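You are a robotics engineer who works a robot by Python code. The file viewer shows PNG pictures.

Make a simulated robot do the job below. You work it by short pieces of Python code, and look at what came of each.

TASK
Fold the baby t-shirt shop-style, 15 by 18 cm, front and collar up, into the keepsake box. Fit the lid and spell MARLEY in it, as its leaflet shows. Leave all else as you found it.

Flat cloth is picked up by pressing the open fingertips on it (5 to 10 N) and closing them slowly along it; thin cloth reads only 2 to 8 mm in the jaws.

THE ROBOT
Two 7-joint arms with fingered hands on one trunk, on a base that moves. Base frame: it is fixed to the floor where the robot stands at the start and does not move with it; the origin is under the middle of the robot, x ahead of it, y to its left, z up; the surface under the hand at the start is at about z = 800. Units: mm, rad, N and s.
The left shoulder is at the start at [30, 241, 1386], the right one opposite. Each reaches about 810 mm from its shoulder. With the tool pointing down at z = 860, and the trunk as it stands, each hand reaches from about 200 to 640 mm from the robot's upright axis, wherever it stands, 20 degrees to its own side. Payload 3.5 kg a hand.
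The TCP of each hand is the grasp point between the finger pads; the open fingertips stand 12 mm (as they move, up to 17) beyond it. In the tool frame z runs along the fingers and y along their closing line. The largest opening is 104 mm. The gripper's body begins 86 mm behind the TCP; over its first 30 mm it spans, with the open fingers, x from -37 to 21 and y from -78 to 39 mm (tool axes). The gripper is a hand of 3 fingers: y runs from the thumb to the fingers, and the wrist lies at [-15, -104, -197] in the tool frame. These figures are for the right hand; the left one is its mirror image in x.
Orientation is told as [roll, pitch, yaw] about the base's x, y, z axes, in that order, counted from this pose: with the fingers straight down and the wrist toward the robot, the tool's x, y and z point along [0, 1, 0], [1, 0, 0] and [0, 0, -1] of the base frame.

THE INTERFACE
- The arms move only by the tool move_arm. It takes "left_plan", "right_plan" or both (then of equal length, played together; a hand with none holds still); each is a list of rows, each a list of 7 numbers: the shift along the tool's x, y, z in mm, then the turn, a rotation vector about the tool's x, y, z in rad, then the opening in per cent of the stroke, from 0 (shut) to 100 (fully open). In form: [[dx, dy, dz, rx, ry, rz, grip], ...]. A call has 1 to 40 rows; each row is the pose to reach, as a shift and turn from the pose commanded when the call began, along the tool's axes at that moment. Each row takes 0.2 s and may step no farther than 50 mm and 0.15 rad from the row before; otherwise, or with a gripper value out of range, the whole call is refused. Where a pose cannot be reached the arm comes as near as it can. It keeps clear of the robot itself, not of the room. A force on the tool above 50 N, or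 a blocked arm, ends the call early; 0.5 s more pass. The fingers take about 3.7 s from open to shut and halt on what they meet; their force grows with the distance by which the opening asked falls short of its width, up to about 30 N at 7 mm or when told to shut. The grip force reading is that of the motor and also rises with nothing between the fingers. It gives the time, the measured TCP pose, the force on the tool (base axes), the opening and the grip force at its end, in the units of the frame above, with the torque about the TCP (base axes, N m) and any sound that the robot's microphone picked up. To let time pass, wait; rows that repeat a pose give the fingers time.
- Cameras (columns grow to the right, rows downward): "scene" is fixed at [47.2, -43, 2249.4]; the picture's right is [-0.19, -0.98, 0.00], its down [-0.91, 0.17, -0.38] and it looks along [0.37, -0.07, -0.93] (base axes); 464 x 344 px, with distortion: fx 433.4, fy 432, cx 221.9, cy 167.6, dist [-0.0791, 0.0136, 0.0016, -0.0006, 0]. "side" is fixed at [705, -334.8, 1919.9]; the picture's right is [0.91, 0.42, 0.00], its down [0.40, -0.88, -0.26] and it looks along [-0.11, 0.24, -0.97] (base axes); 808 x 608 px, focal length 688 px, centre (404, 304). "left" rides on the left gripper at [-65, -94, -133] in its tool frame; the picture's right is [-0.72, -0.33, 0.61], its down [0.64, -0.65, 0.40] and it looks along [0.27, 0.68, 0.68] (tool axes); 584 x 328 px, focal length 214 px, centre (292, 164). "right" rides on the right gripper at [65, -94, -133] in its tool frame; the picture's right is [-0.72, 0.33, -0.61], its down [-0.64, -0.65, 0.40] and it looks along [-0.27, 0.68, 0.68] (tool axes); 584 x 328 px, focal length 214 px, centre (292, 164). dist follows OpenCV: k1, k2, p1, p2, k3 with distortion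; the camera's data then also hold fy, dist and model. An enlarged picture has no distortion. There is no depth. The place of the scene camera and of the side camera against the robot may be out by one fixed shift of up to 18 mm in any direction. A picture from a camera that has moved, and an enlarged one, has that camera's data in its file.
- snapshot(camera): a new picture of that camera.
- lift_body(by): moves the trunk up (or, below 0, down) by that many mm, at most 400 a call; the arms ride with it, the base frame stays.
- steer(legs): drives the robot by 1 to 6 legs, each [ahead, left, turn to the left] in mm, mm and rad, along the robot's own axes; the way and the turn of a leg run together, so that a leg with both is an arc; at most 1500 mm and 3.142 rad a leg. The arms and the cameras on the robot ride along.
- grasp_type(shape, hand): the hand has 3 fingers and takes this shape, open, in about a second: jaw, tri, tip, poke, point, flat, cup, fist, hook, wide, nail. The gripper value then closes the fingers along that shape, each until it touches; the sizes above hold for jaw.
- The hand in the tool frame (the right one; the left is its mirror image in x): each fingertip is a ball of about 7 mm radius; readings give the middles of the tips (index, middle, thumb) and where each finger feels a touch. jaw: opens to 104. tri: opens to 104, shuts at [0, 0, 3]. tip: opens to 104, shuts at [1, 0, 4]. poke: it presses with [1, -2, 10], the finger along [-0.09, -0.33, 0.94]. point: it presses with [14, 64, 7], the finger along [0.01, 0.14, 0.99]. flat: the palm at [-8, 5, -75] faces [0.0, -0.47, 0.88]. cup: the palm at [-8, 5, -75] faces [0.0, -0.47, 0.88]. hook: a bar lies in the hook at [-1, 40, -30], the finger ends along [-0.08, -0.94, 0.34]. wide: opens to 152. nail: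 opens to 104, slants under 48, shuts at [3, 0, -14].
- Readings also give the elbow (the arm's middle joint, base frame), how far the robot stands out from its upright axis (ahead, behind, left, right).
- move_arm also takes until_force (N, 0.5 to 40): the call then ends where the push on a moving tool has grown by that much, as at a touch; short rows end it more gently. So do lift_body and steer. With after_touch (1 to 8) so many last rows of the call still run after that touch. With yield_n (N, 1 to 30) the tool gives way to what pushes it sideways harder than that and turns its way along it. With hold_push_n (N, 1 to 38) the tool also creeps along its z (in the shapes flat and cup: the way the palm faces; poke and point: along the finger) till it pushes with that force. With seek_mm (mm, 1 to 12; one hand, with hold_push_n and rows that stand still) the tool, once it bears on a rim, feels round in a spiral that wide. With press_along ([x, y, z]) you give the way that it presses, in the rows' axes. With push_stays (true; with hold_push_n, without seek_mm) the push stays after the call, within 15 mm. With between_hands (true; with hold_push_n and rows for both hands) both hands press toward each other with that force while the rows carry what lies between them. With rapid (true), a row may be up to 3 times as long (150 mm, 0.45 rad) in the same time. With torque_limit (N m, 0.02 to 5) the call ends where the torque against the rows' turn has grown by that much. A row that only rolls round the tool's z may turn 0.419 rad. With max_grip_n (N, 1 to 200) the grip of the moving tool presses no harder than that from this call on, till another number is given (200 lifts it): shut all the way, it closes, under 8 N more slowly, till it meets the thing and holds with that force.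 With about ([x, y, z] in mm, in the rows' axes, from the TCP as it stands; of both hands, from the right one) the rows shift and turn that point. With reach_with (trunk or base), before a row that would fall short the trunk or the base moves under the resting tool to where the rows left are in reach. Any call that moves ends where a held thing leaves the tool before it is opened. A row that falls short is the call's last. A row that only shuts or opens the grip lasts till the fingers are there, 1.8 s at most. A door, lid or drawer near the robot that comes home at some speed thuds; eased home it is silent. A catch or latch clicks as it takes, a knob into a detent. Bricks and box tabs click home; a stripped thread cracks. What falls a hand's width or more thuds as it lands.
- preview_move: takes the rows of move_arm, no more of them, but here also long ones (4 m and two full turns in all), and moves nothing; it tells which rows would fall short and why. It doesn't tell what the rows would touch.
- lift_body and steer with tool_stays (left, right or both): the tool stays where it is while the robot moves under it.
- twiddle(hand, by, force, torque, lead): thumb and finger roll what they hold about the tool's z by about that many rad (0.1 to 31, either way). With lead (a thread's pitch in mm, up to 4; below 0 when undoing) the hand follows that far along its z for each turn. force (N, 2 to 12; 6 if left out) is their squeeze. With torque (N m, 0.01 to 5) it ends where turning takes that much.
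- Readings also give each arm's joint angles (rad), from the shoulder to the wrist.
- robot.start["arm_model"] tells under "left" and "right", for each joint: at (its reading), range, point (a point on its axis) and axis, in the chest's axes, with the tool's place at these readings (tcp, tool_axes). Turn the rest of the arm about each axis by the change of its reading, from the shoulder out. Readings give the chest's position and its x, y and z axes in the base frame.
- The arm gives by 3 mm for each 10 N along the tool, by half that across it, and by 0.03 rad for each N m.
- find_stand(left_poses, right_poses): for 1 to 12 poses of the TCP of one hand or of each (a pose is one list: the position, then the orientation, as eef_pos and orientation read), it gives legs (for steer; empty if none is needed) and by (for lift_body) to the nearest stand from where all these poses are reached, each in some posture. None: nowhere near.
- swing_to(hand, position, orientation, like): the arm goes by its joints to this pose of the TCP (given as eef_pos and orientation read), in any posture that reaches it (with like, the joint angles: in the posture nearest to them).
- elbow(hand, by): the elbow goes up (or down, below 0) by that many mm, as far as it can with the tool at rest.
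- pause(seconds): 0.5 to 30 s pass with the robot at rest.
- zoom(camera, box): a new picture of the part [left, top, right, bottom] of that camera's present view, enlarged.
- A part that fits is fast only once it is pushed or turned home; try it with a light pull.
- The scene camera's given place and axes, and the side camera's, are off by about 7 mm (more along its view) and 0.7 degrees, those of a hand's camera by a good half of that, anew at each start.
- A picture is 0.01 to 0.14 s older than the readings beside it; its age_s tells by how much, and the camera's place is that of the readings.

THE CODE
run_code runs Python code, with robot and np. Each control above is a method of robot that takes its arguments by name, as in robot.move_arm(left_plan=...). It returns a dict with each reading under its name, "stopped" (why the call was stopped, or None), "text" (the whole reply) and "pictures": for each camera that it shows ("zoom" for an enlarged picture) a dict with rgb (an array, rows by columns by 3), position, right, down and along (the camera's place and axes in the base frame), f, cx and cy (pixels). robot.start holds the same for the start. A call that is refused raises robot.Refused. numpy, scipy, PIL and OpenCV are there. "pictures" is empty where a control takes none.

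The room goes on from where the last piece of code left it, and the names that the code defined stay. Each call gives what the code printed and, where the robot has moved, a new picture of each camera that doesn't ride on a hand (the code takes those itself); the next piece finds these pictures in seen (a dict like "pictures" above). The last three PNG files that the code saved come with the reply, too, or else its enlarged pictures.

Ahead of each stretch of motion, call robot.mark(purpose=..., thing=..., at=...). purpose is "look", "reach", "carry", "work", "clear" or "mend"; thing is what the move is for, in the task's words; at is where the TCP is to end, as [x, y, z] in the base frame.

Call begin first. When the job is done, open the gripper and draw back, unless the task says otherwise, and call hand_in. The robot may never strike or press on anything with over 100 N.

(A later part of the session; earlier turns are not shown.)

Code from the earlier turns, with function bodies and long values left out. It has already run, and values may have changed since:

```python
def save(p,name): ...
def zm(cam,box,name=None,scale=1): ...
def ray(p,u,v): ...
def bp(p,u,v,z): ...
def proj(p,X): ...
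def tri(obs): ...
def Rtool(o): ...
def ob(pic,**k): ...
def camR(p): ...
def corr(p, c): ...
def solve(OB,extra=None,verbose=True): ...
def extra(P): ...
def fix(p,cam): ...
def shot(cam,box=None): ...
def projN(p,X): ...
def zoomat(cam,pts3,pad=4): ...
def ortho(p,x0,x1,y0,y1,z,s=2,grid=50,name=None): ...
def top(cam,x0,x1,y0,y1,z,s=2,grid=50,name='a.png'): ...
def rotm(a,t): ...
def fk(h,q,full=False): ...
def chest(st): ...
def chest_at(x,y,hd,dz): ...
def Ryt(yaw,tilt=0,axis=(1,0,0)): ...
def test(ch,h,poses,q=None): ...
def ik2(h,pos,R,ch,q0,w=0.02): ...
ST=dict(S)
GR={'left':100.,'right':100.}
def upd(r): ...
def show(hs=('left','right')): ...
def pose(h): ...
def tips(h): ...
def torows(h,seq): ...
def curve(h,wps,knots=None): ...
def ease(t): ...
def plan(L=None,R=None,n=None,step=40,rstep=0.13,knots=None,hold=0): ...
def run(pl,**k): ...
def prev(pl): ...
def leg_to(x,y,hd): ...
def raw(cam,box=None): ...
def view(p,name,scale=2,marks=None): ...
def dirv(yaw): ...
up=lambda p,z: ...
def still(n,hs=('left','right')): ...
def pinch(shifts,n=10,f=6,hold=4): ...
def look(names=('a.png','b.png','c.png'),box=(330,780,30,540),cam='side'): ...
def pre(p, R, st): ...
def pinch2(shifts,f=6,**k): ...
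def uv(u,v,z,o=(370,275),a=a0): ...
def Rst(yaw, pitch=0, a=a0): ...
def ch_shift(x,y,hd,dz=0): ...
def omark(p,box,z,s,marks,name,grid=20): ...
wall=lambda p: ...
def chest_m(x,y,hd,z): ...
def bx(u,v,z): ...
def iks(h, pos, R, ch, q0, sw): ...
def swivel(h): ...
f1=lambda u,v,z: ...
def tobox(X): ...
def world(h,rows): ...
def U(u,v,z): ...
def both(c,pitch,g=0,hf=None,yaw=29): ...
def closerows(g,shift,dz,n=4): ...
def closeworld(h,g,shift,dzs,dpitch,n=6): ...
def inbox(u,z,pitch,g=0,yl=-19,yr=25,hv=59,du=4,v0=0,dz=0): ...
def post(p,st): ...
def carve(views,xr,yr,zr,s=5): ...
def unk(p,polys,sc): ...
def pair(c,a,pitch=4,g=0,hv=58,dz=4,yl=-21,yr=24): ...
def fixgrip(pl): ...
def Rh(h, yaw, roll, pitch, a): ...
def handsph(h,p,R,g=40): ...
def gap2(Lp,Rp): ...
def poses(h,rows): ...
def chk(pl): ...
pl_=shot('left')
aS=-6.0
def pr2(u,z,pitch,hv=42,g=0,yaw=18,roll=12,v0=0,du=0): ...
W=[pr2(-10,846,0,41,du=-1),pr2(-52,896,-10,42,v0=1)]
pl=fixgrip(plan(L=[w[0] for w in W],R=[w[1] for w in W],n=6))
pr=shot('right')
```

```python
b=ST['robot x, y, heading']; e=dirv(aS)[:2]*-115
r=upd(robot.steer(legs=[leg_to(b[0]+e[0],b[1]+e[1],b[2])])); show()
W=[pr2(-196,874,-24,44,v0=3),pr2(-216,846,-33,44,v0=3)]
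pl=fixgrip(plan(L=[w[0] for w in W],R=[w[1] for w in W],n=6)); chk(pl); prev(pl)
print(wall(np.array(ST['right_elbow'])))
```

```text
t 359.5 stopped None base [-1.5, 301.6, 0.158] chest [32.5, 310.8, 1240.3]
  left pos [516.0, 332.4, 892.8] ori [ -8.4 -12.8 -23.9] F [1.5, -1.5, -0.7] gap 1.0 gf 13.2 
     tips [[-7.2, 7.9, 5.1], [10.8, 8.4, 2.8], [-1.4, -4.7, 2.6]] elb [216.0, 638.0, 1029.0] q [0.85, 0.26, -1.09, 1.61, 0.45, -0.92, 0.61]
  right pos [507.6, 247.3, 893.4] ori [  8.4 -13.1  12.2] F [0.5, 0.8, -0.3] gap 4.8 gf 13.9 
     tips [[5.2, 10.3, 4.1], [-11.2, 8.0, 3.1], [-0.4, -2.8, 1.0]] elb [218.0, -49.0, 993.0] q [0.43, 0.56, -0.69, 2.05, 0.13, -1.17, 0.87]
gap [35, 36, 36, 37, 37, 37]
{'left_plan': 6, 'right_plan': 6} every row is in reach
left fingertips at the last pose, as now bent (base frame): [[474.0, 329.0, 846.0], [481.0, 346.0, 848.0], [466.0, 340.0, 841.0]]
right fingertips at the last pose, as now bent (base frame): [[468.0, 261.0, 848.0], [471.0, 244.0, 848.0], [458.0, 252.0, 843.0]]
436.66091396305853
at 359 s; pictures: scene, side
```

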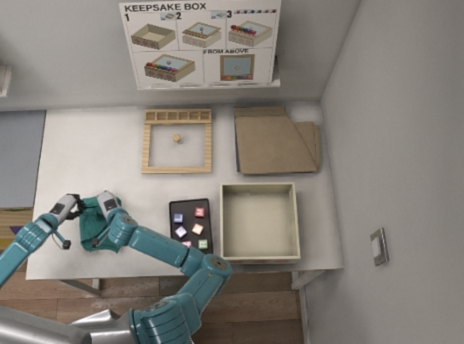

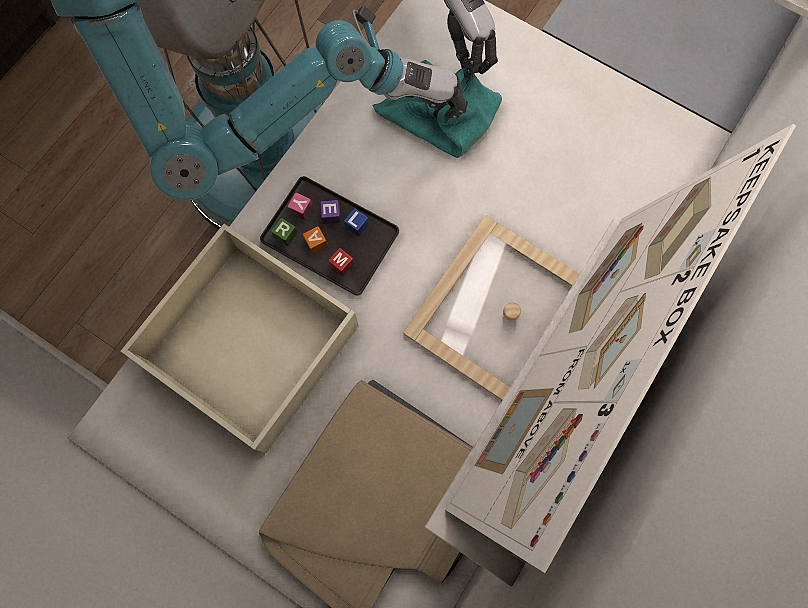

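```python
run(pl); show()
top('side',300,640,170,420,808,3,25,'a.png')
top('scene',300,640,170,420,808,3,25,'b.png')
pr=shot('right'); view(pr,'c.png',2)
```

```text
t 361.1 stopped None base [-1.9, 301.7, 0.158] chest [32.7, 311.0, 1240.2]
  left pos [468.6, 339.9, 845.9] ori [  0.  -35.2 -27.6] F [3.3, 0.0, 0.3] gap 1.0 gf 13.8 
     tips [[-7.2, 7.9, 5.1], [10.8, 8.4, 2.8], [-1.4, -4.7, 2.6]] elb [98.0, 639.0, 961.0] q [0.38, 0.32, -0.97, 1.73, -0.31, -0.48, 0.77]
  right pos [459.2, 251.9, 845.8] ori [ -0.5 -34.9  15.7] F [2.3, 1.8, -3.0] gap 4.8 gf 13.5 
     tips [[5.2, 10.3, 4.1], [-11.2, 8.0, 3.1], [-0.4, -2.8, 1.0]] elb [109.0, -42.0, 960.0] q [0.02, 0.47, -0.73, 2.01, -0.77, -0.79, 1.15]
at 361 s; pictures: scene, side, a.png, b.png, c.png
```

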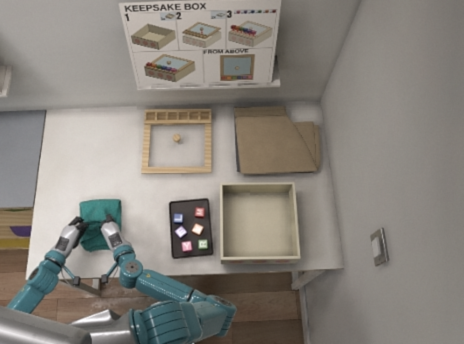

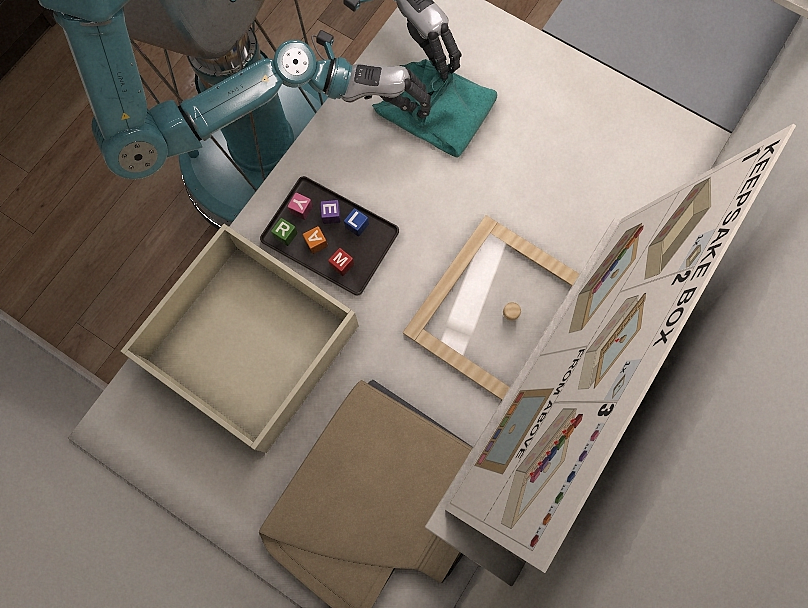

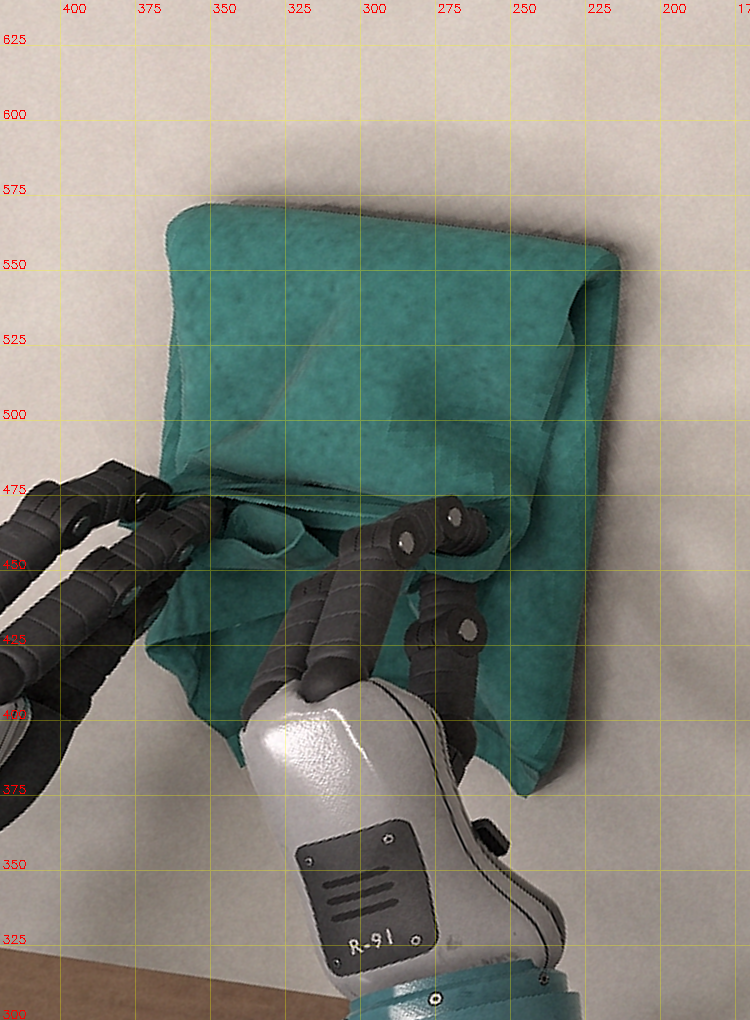

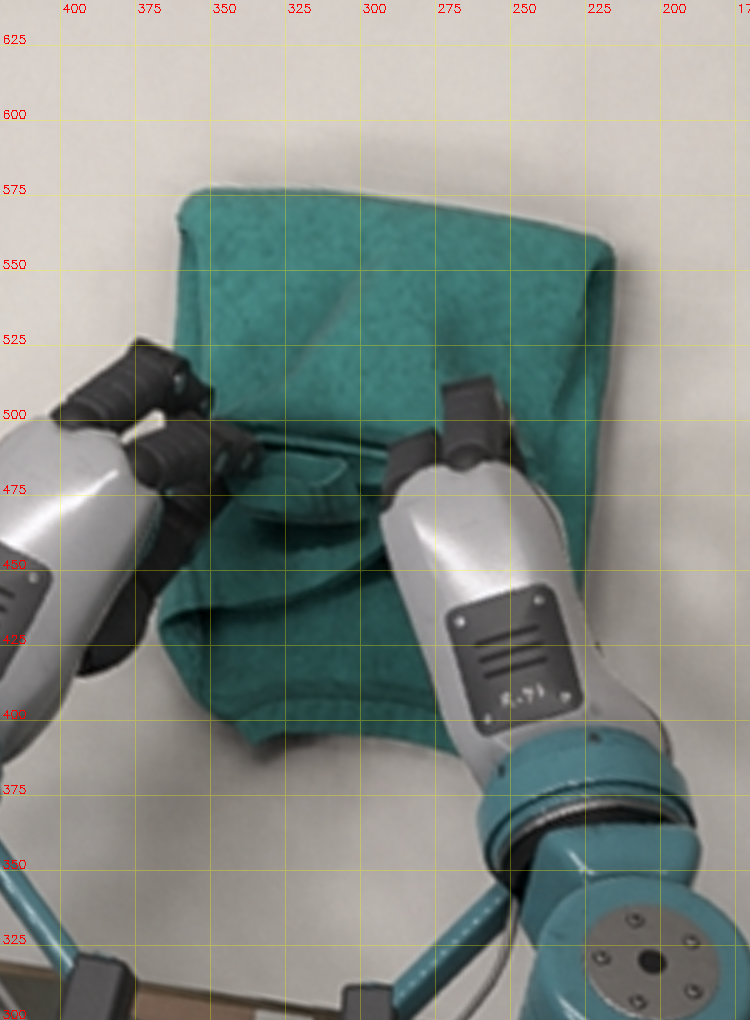

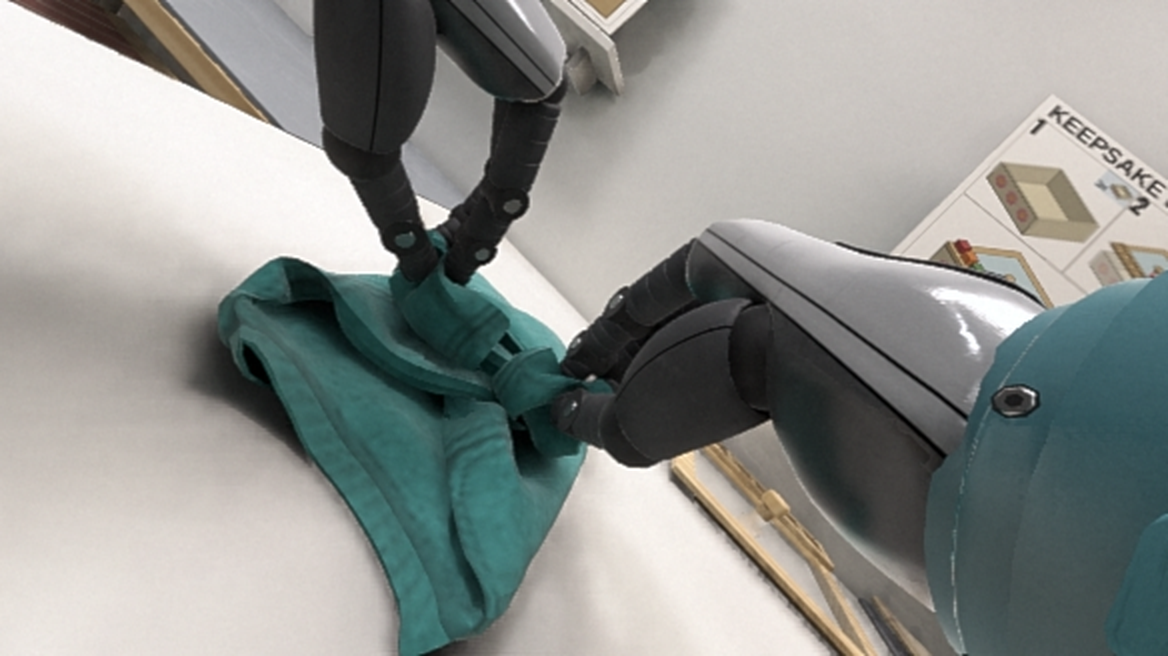

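```python
W=[pr2(-226,834,-33,45,v0=3),pr2(-228,822,-32,45,v0=3)]
pl=fixgrip(plan(L=[w[0] for w in W],R=[w[1] for w in W],n=3,hold=2))
run(pl); show()
print(tips('left').round(),tips('right').round())
for h in('left','right'): print(pose(h)[1].T@[0,0,-1])
top('side',300,640,170,420,808,3,25,'a.png')
pr=shot('right'); view(pr,'b.png',2); pl_=shot('left'); view(pl_,'c.png',2)
```

```text
t 362.7 stopped None base [-1.9, 301.7, 0.158] chest [32.4, 310.9, 1240.6]
  left pos [455.6, 341.3, 822.6] ori [  0.  -33.6 -27.2] F [2.2, -1.6, 0.9] gap 1.0 gf 13.7 
     tips [[-7.2, 7.9, 5.1], [10.8, 8.4, 2.8], [-1.4, -4.7, 2.6]] elb [84.0, 634.0, 956.0] q [0.33, 0.31, -0.96, 1.7, -0.35, -0.46, 0.77]
  right pos [446.7, 252.8, 822.6] ori [  0.6 -33.8  15.2] F [1.6, 2.5, -1.2] gap 3.5 gf 30.3 
     tips [[6.4, 8.9, 3.3], [-11.2, 8.0, 3.1], [-1.1, -2.8, 2.0]] elb [99.1, -41.0, 960.0] q [-0.01, 0.46, -0.74, 1.96, -0.83, -0.76, 1.22]
[[461. 331. 823.]
 [468. 347. 825.]
 [453. 341. 818.]] [[454. 261. 825.]
 [458. 244. 824.]
 [446. 251. 819.]]
[-0.  -0.6  0.8]
[-0.  -0.6  0.8]
at 363 s; pictures: scene, side, a.png, b.png, c.png
```

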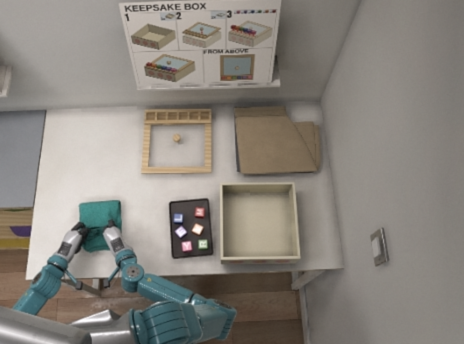

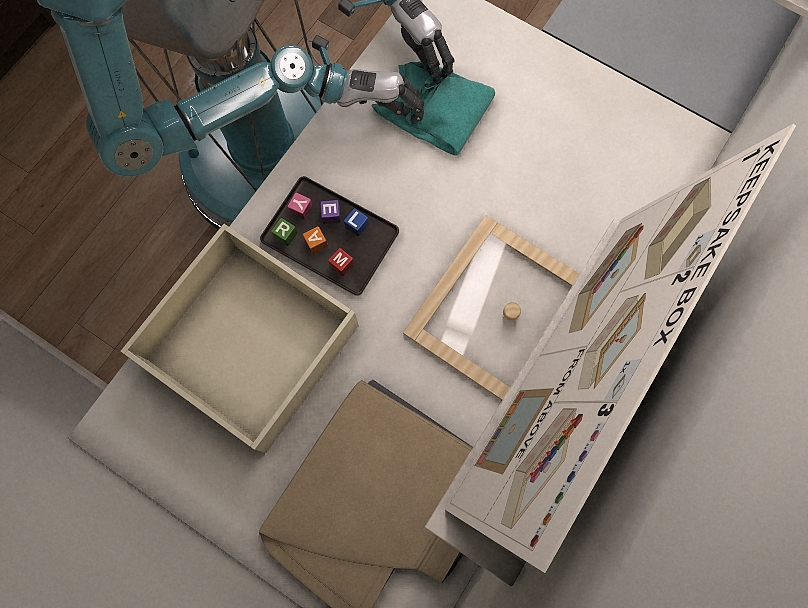

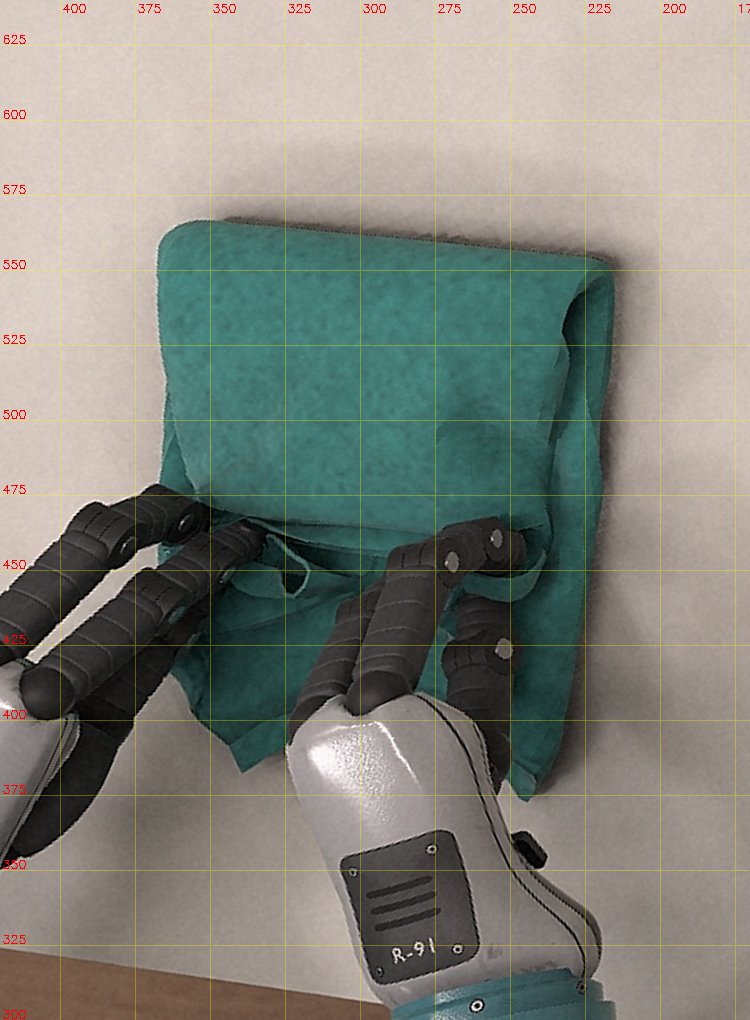

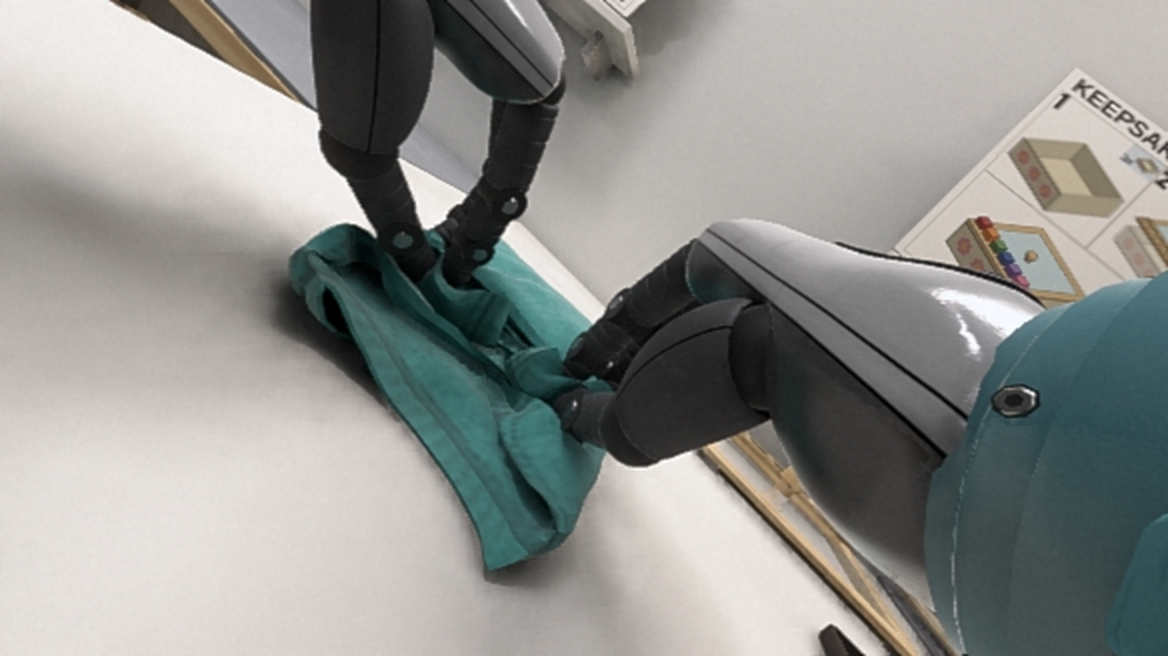

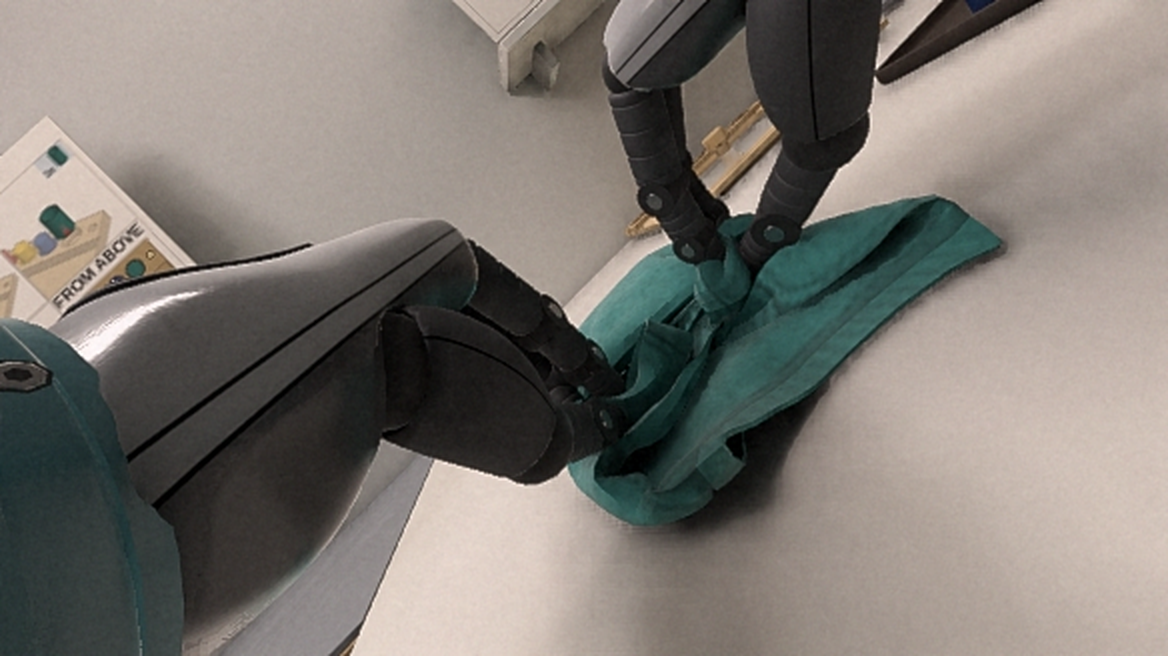

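```python
robot.mark(purpose='carry',thing='baby t-shirt: slide its open end over the table edge',at=[305,268,817])
def wrows(h,ws,g=None):
    p,R=pose(h); return [[float(x) for x in R.T@np.array(w,float)]+[0,0,0,GR[h] if g is None else g] for w in ws]
e=dirv(aS)
ws=[[0,0,-3],[0,0,-4.5],[0,0,-4.5],[0,0,-4.5]]+[-e*s+[0,0,-4.5] for s in(5,12,20,20)]
dn=[float(x) for x in (pose('left')[1].T@[0,0,-1.]+pose('right')[1].T@[0,0,-1.])/2]; dn[0]=0.0
run({'left_plan':wrows('left',ws),'right_plan':wrows('right',ws)},hold_push_n=4,press_along=dn,push_stays=True); show()
print(tips('left').round(),tips('right').round())
top('side',300,640,170,420,808,3,25,'a.png')
pr=shot('right'); view(pr,'b.png',2); pl_=shot('left'); view(pl_,'c.png',2)
```

```text
t 364.5 stopped None base [-1.9, 301.7, 0.158] chest [32.1, 310.8, 1240.7]
  left pos [437.0, 343.9, 817.5] ori [  0.  -33.8 -27.2] F [3.3, -1.6, 3.2] gap 0.0 gf 30.5 
     tips [[-7.1, 9.1, 4.7], [11.7, 7.3, 3.0], [-1.1, -3.7, 1.9]] elb [65.0, 636.0, 952.0] q [0.26, 0.33, -0.94, 1.74, -0.39, -0.44, 0.77]
  right pos [429.1, 255.0, 816.1] ori [  0.6 -34.2  15.2] F [3.6, 1.7, 4.3] gap 2.0 gf 30.5 
     tips [[6.8, 9.5, 4.1], [-10.2, 8.1, 2.8], [-0.3, -2.7, 0.8]] elb [82.0, -39.0, 959.0] q [-0.07, 0.44, -0.74, 1.96, -0.92, -0.74, 1.26]
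[[443. 333. 819.]
 [449. 351. 819.]
 [435. 344. 814.]] [[437. 264. 818.]
 [440. 247. 818.]
 [427. 254. 814.]]
at 366 s; pictures: scene, side, a.png, b.png, c.png
```

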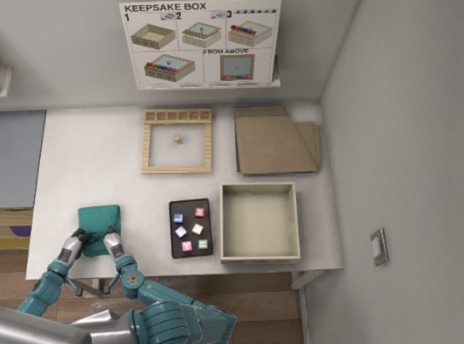

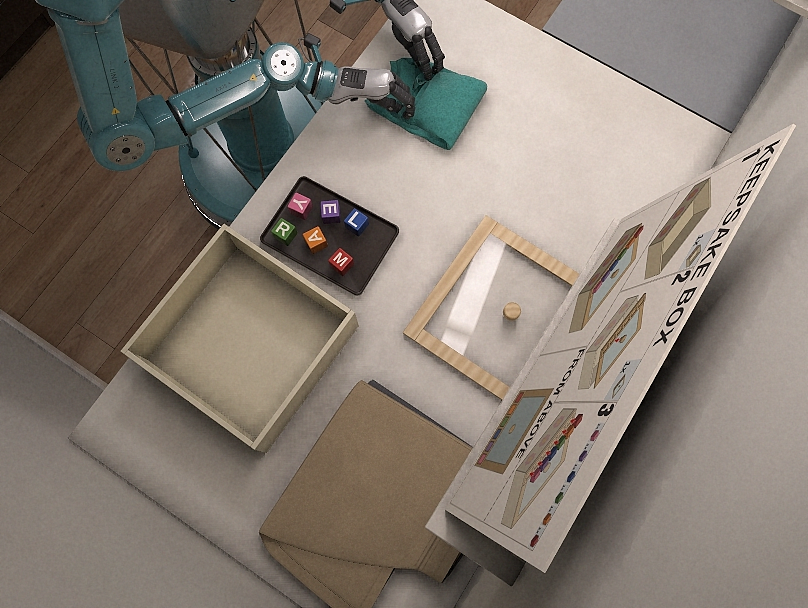

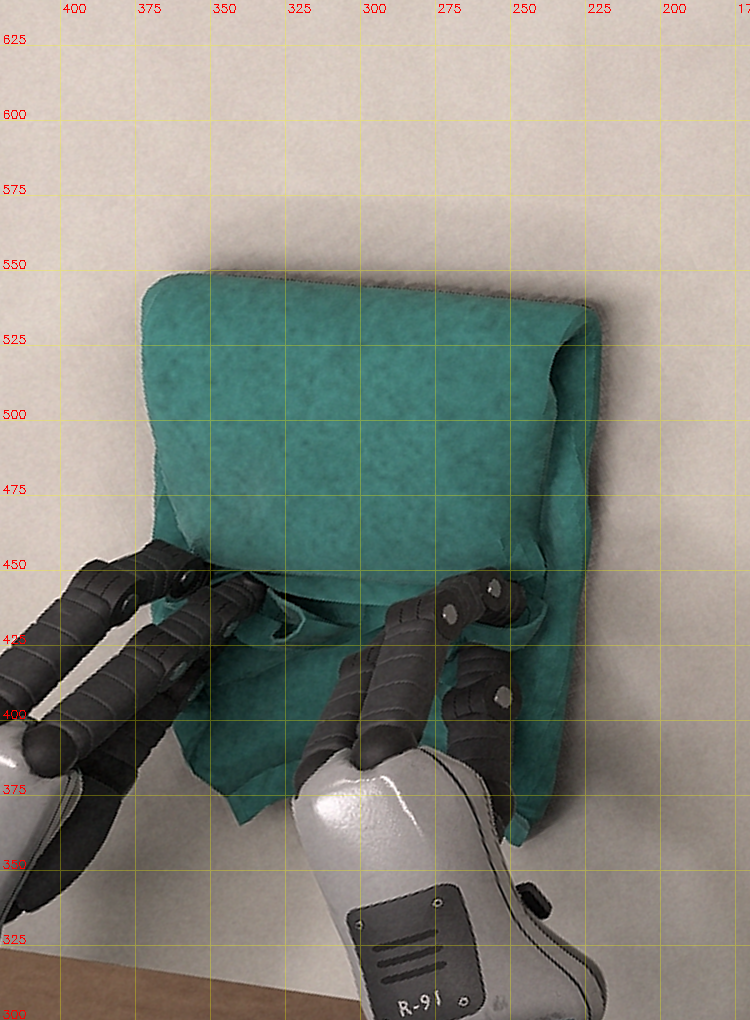

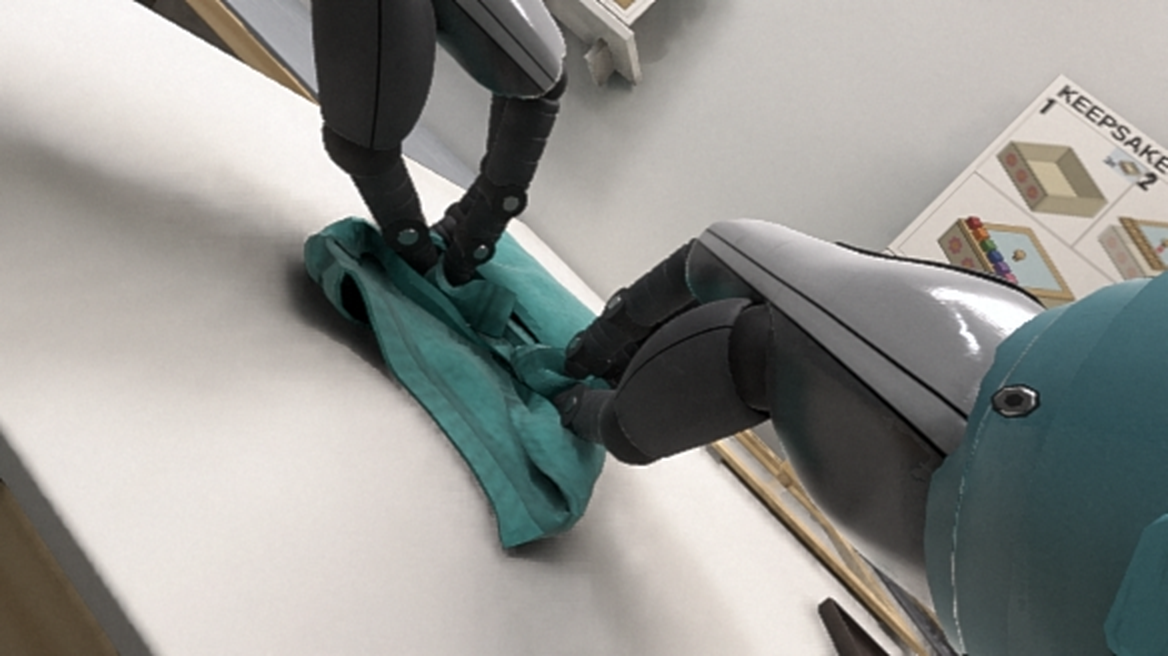

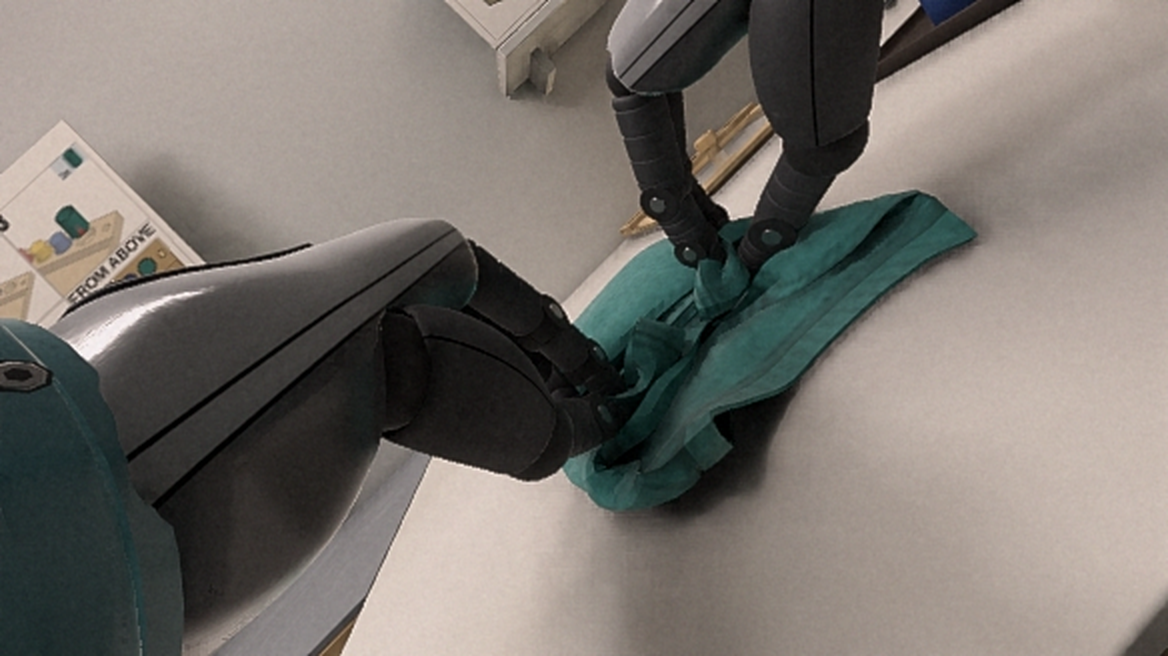

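```python
b=ST['robot x, y, heading']; e=dirv(aS)[:2]*-118
r=upd(robot.steer(legs=[leg_to(b[0]+e[0],b[1]+e[1],b[2])])); show()
print(tips('left').round(),tips('right').round())
top('side',180,520,180,430,808,3,25,'a.png')
pr=shot('right'); view(pr,'b.png',2); pl_=shot('left'); view(pl_,'c.png',2)
```

```text
t 369.0 stopped None base [-119.8, 319.3, 0.156] chest [-85.3, 323.8, 1240.7]
  left pos [318.9, 356.7, 817.2] ori [  0.  -33.8 -27.2] F [2.7, -1.3, 3.2] gap 0.0 gf 29.7 
     tips [[-7.1, 9.1, 4.7], [11.7, 7.3, 3.0], [-1.1, -3.7, 1.9]] elb [-53.0, 648.0, 952.0] q [0.26, 0.33, -0.94, 1.74, -0.4, -0.44, 0.77]
  right pos [309.7, 268.3, 816.0] ori [  0.7 -34.1  15.3] F [2.0, 2.4, 3.3] gap 2.0 gf 30.3 
     tips [[6.8, 9.5, 4.1], [-10.2, 8.1, 2.8], [-0.3, -2.7, 0.8]] elb [-36.0, -26.0, 959.0] q [-0.07, 0.44, -0.74, 1.97, -0.92, -0.74, 1.26]
[[325. 346. 818.]
 [331. 364. 819.]
 [317. 357. 814.]] [[318. 278. 818.]
 [320. 261. 818.]
 [308. 268. 814.]]
at 370 s; pictures: scene, side, a.png, b.png, c.png
```

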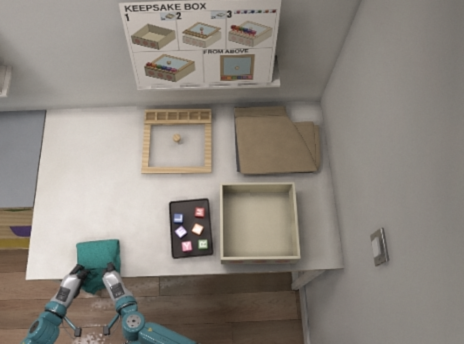

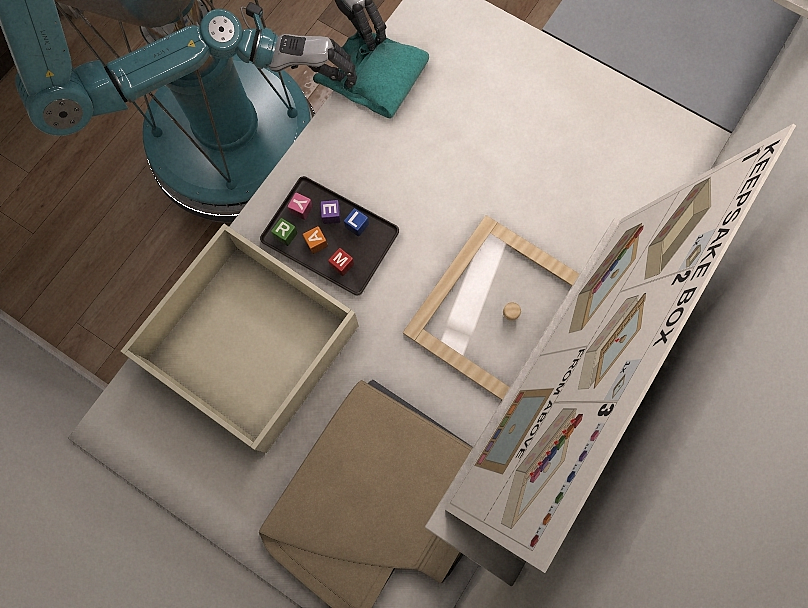

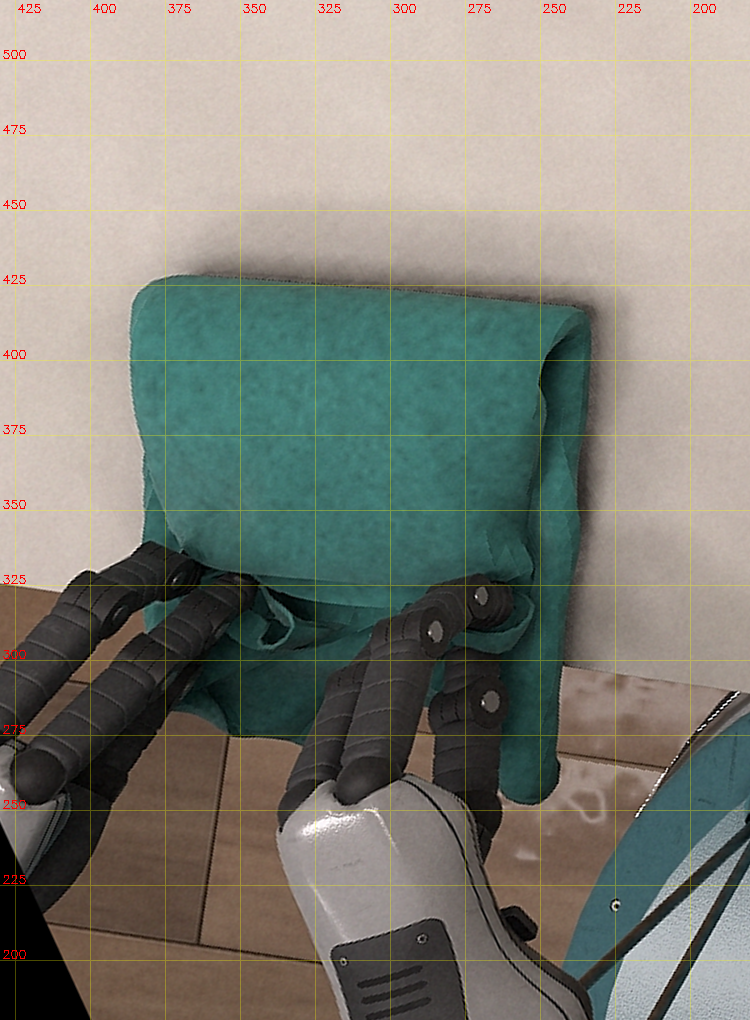

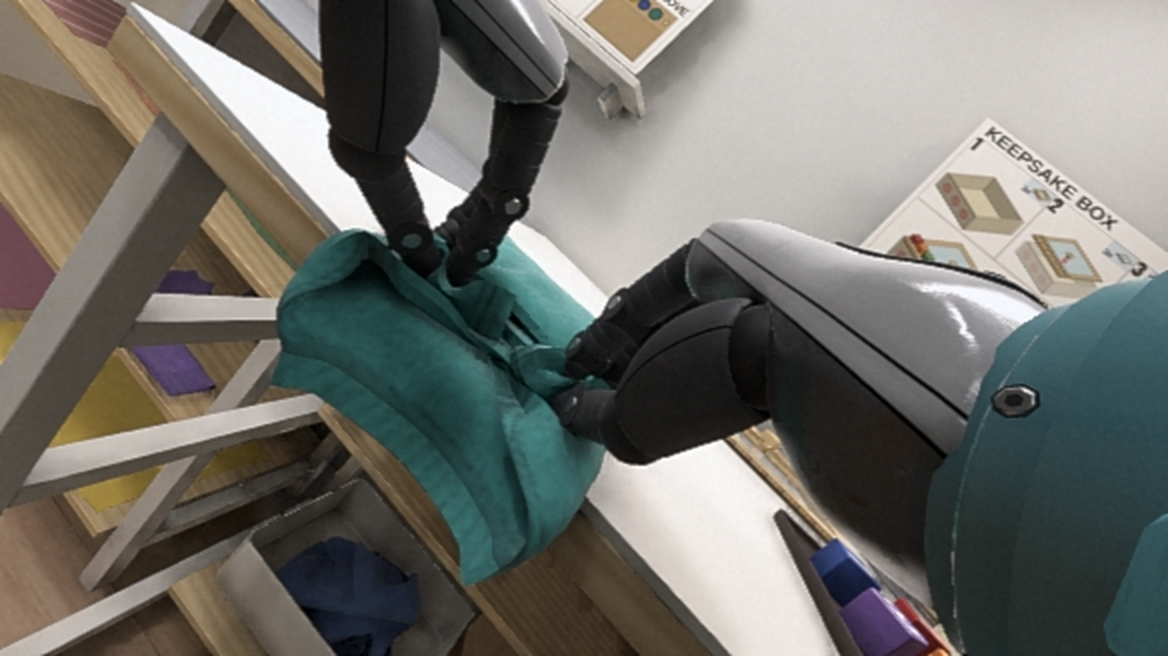

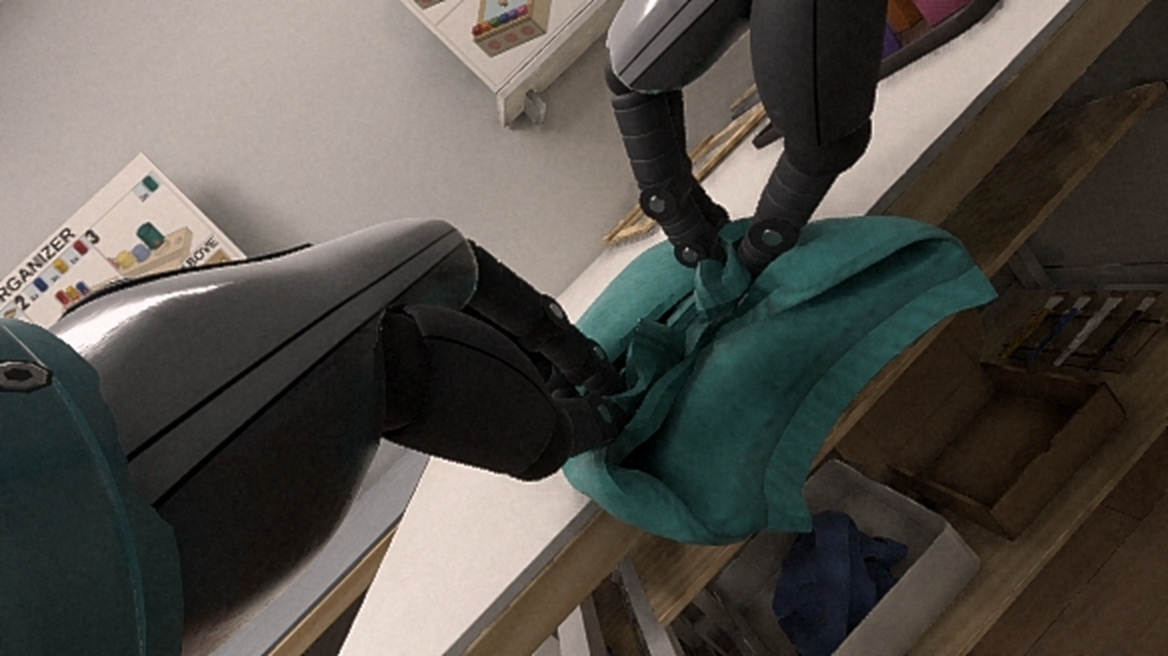

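```python
print('L tip',tri([(pr,272/2,385/2),(pl_,812/2,530/2)]))
print('R tip',tri([(pr,465/2,583/2),(pl_,997/2,297/2)]))
zr=shot('right',[110,90,330,310]); view(zr,'a.png',1)
zl=shot('left',[270,90,510,300]); view(zl,'b.png',1)
print(zr['rgb'].shape,zl['rgb'].shape,pr['position'],pl_['position'])
top('scene',180,520,180,430,808,3,25,'c.png')
```

```text
L tip (array([253.9, 343.3, 776.2]), [0.7336658120565865, 0.7336658120566265])
R tip (array([241.9, 263.6, 783.7]), [0.6997481357562475, 0.699748135756201])
(328, 584, 3) (328, 584, 3) [140.6 288.3 873.8] [159.7 367.3 878. ]
at 370 s; pictures: a.png, b.png, c.png
```

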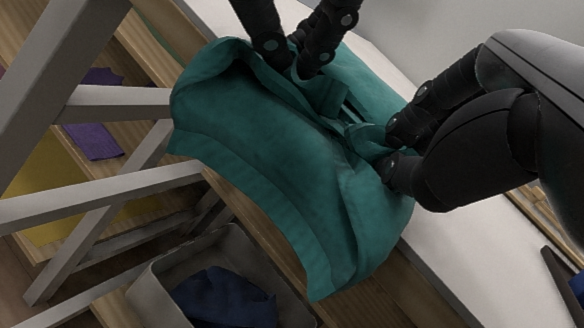

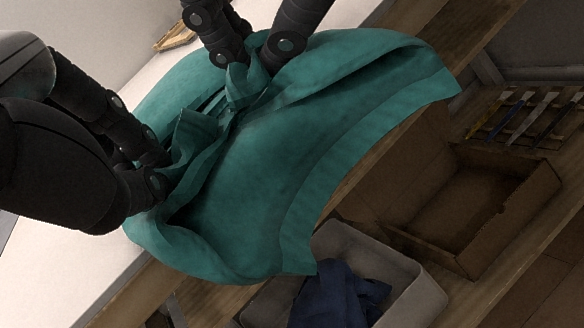

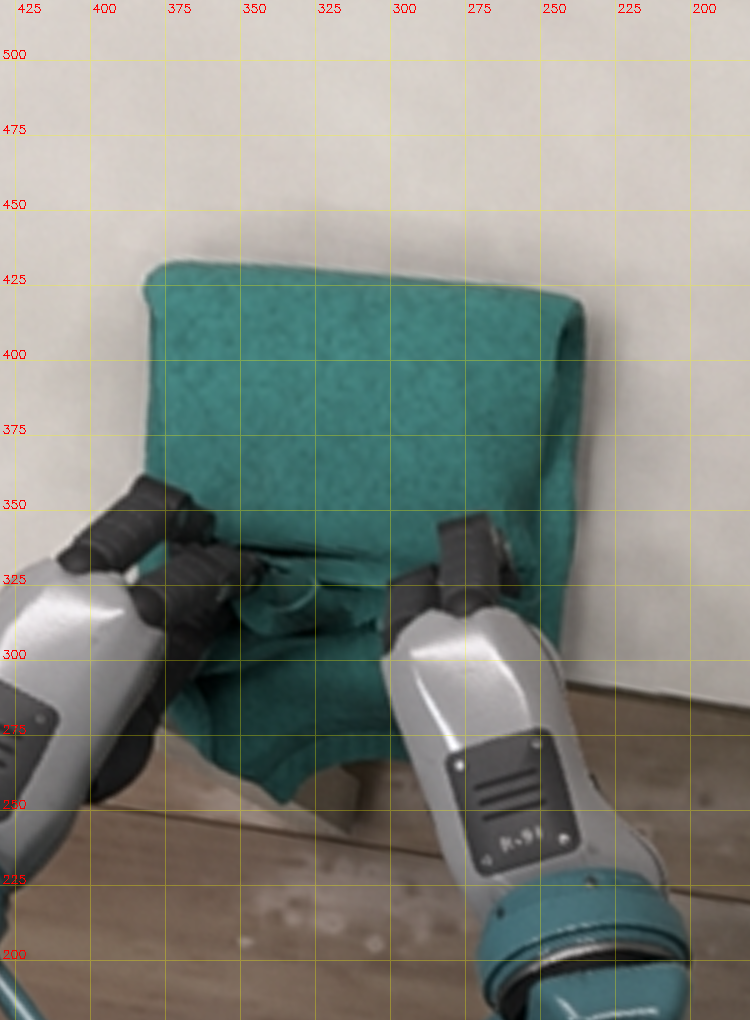

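```python
robot.mark(purpose='clear',thing='baby t-shirt: let go of the hem and smooth it',at=[316,268,824])
aS=-6.0; oS=np.array([304.7,312.5])   # table edge under the packet's middle
W=[pr2(15,824,-24,44.5,g=22,v0=0)]
pl=plan(L=[w[0] for w in W],R=[w[1] for w in W],n=4)
for k in pl:
    for r_ in pl[k]: r_[6]=22
print([w[0].round() for w in W[0]])
run(pl); show()
print(tips('left').round(),tips('right').round())
top('side',180,520,180,430,812,3,25,'a.png')
pr=shot('right'); view(pr,'b.png',2); pl_=shot('left'); view(pl_,'c.png',2)
```

```text
[array([324., 355., 824.]), array([315., 267., 824.])]
t 371.9 stopped None base [-120.2, 319.3, 0.156] chest [-84.5, 323.7, 1240.6]
  left pos [325.1, 355.2, 824.0] ori [ -3.4 -26.3 -25.7] F [2.9, -0.1, -0.1] gap 13.0 gf 1.8 
     tips [[-5.3, 14.1, 2.5], [11.2, 14.3, 2.2], [0.7, -6.8, 0.4]] elb [-15.0, 663.0, 966.0] q [0.41, 0.36, -1.03, 1.77, -0.14, -0.63, 0.72]
  right pos [315.7, 266.4, 823.5] ori [  3.4 -26.3  13.9] F [1.1, 0.9, -1.6] gap 16.2 gf 3.9 
     tips [[6.1, 11.1, 2.0], [-10.3, 12.6, 2.0], [1.2, -5.8, -0.2]] elb [-9.0, -35.0, 963.0] q [0.02, 0.49, -0.75, 2.05, -0.58, -0.87, 1.09]
[[335. 344. 828.]
 [343. 359. 828.]
 [320. 358. 821.]] [[325. 275. 827.]
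 [330. 260. 827.]
 [310. 266. 821.]]
at 373 s; pictures: scene, side, a.png, b.png, c.png
```

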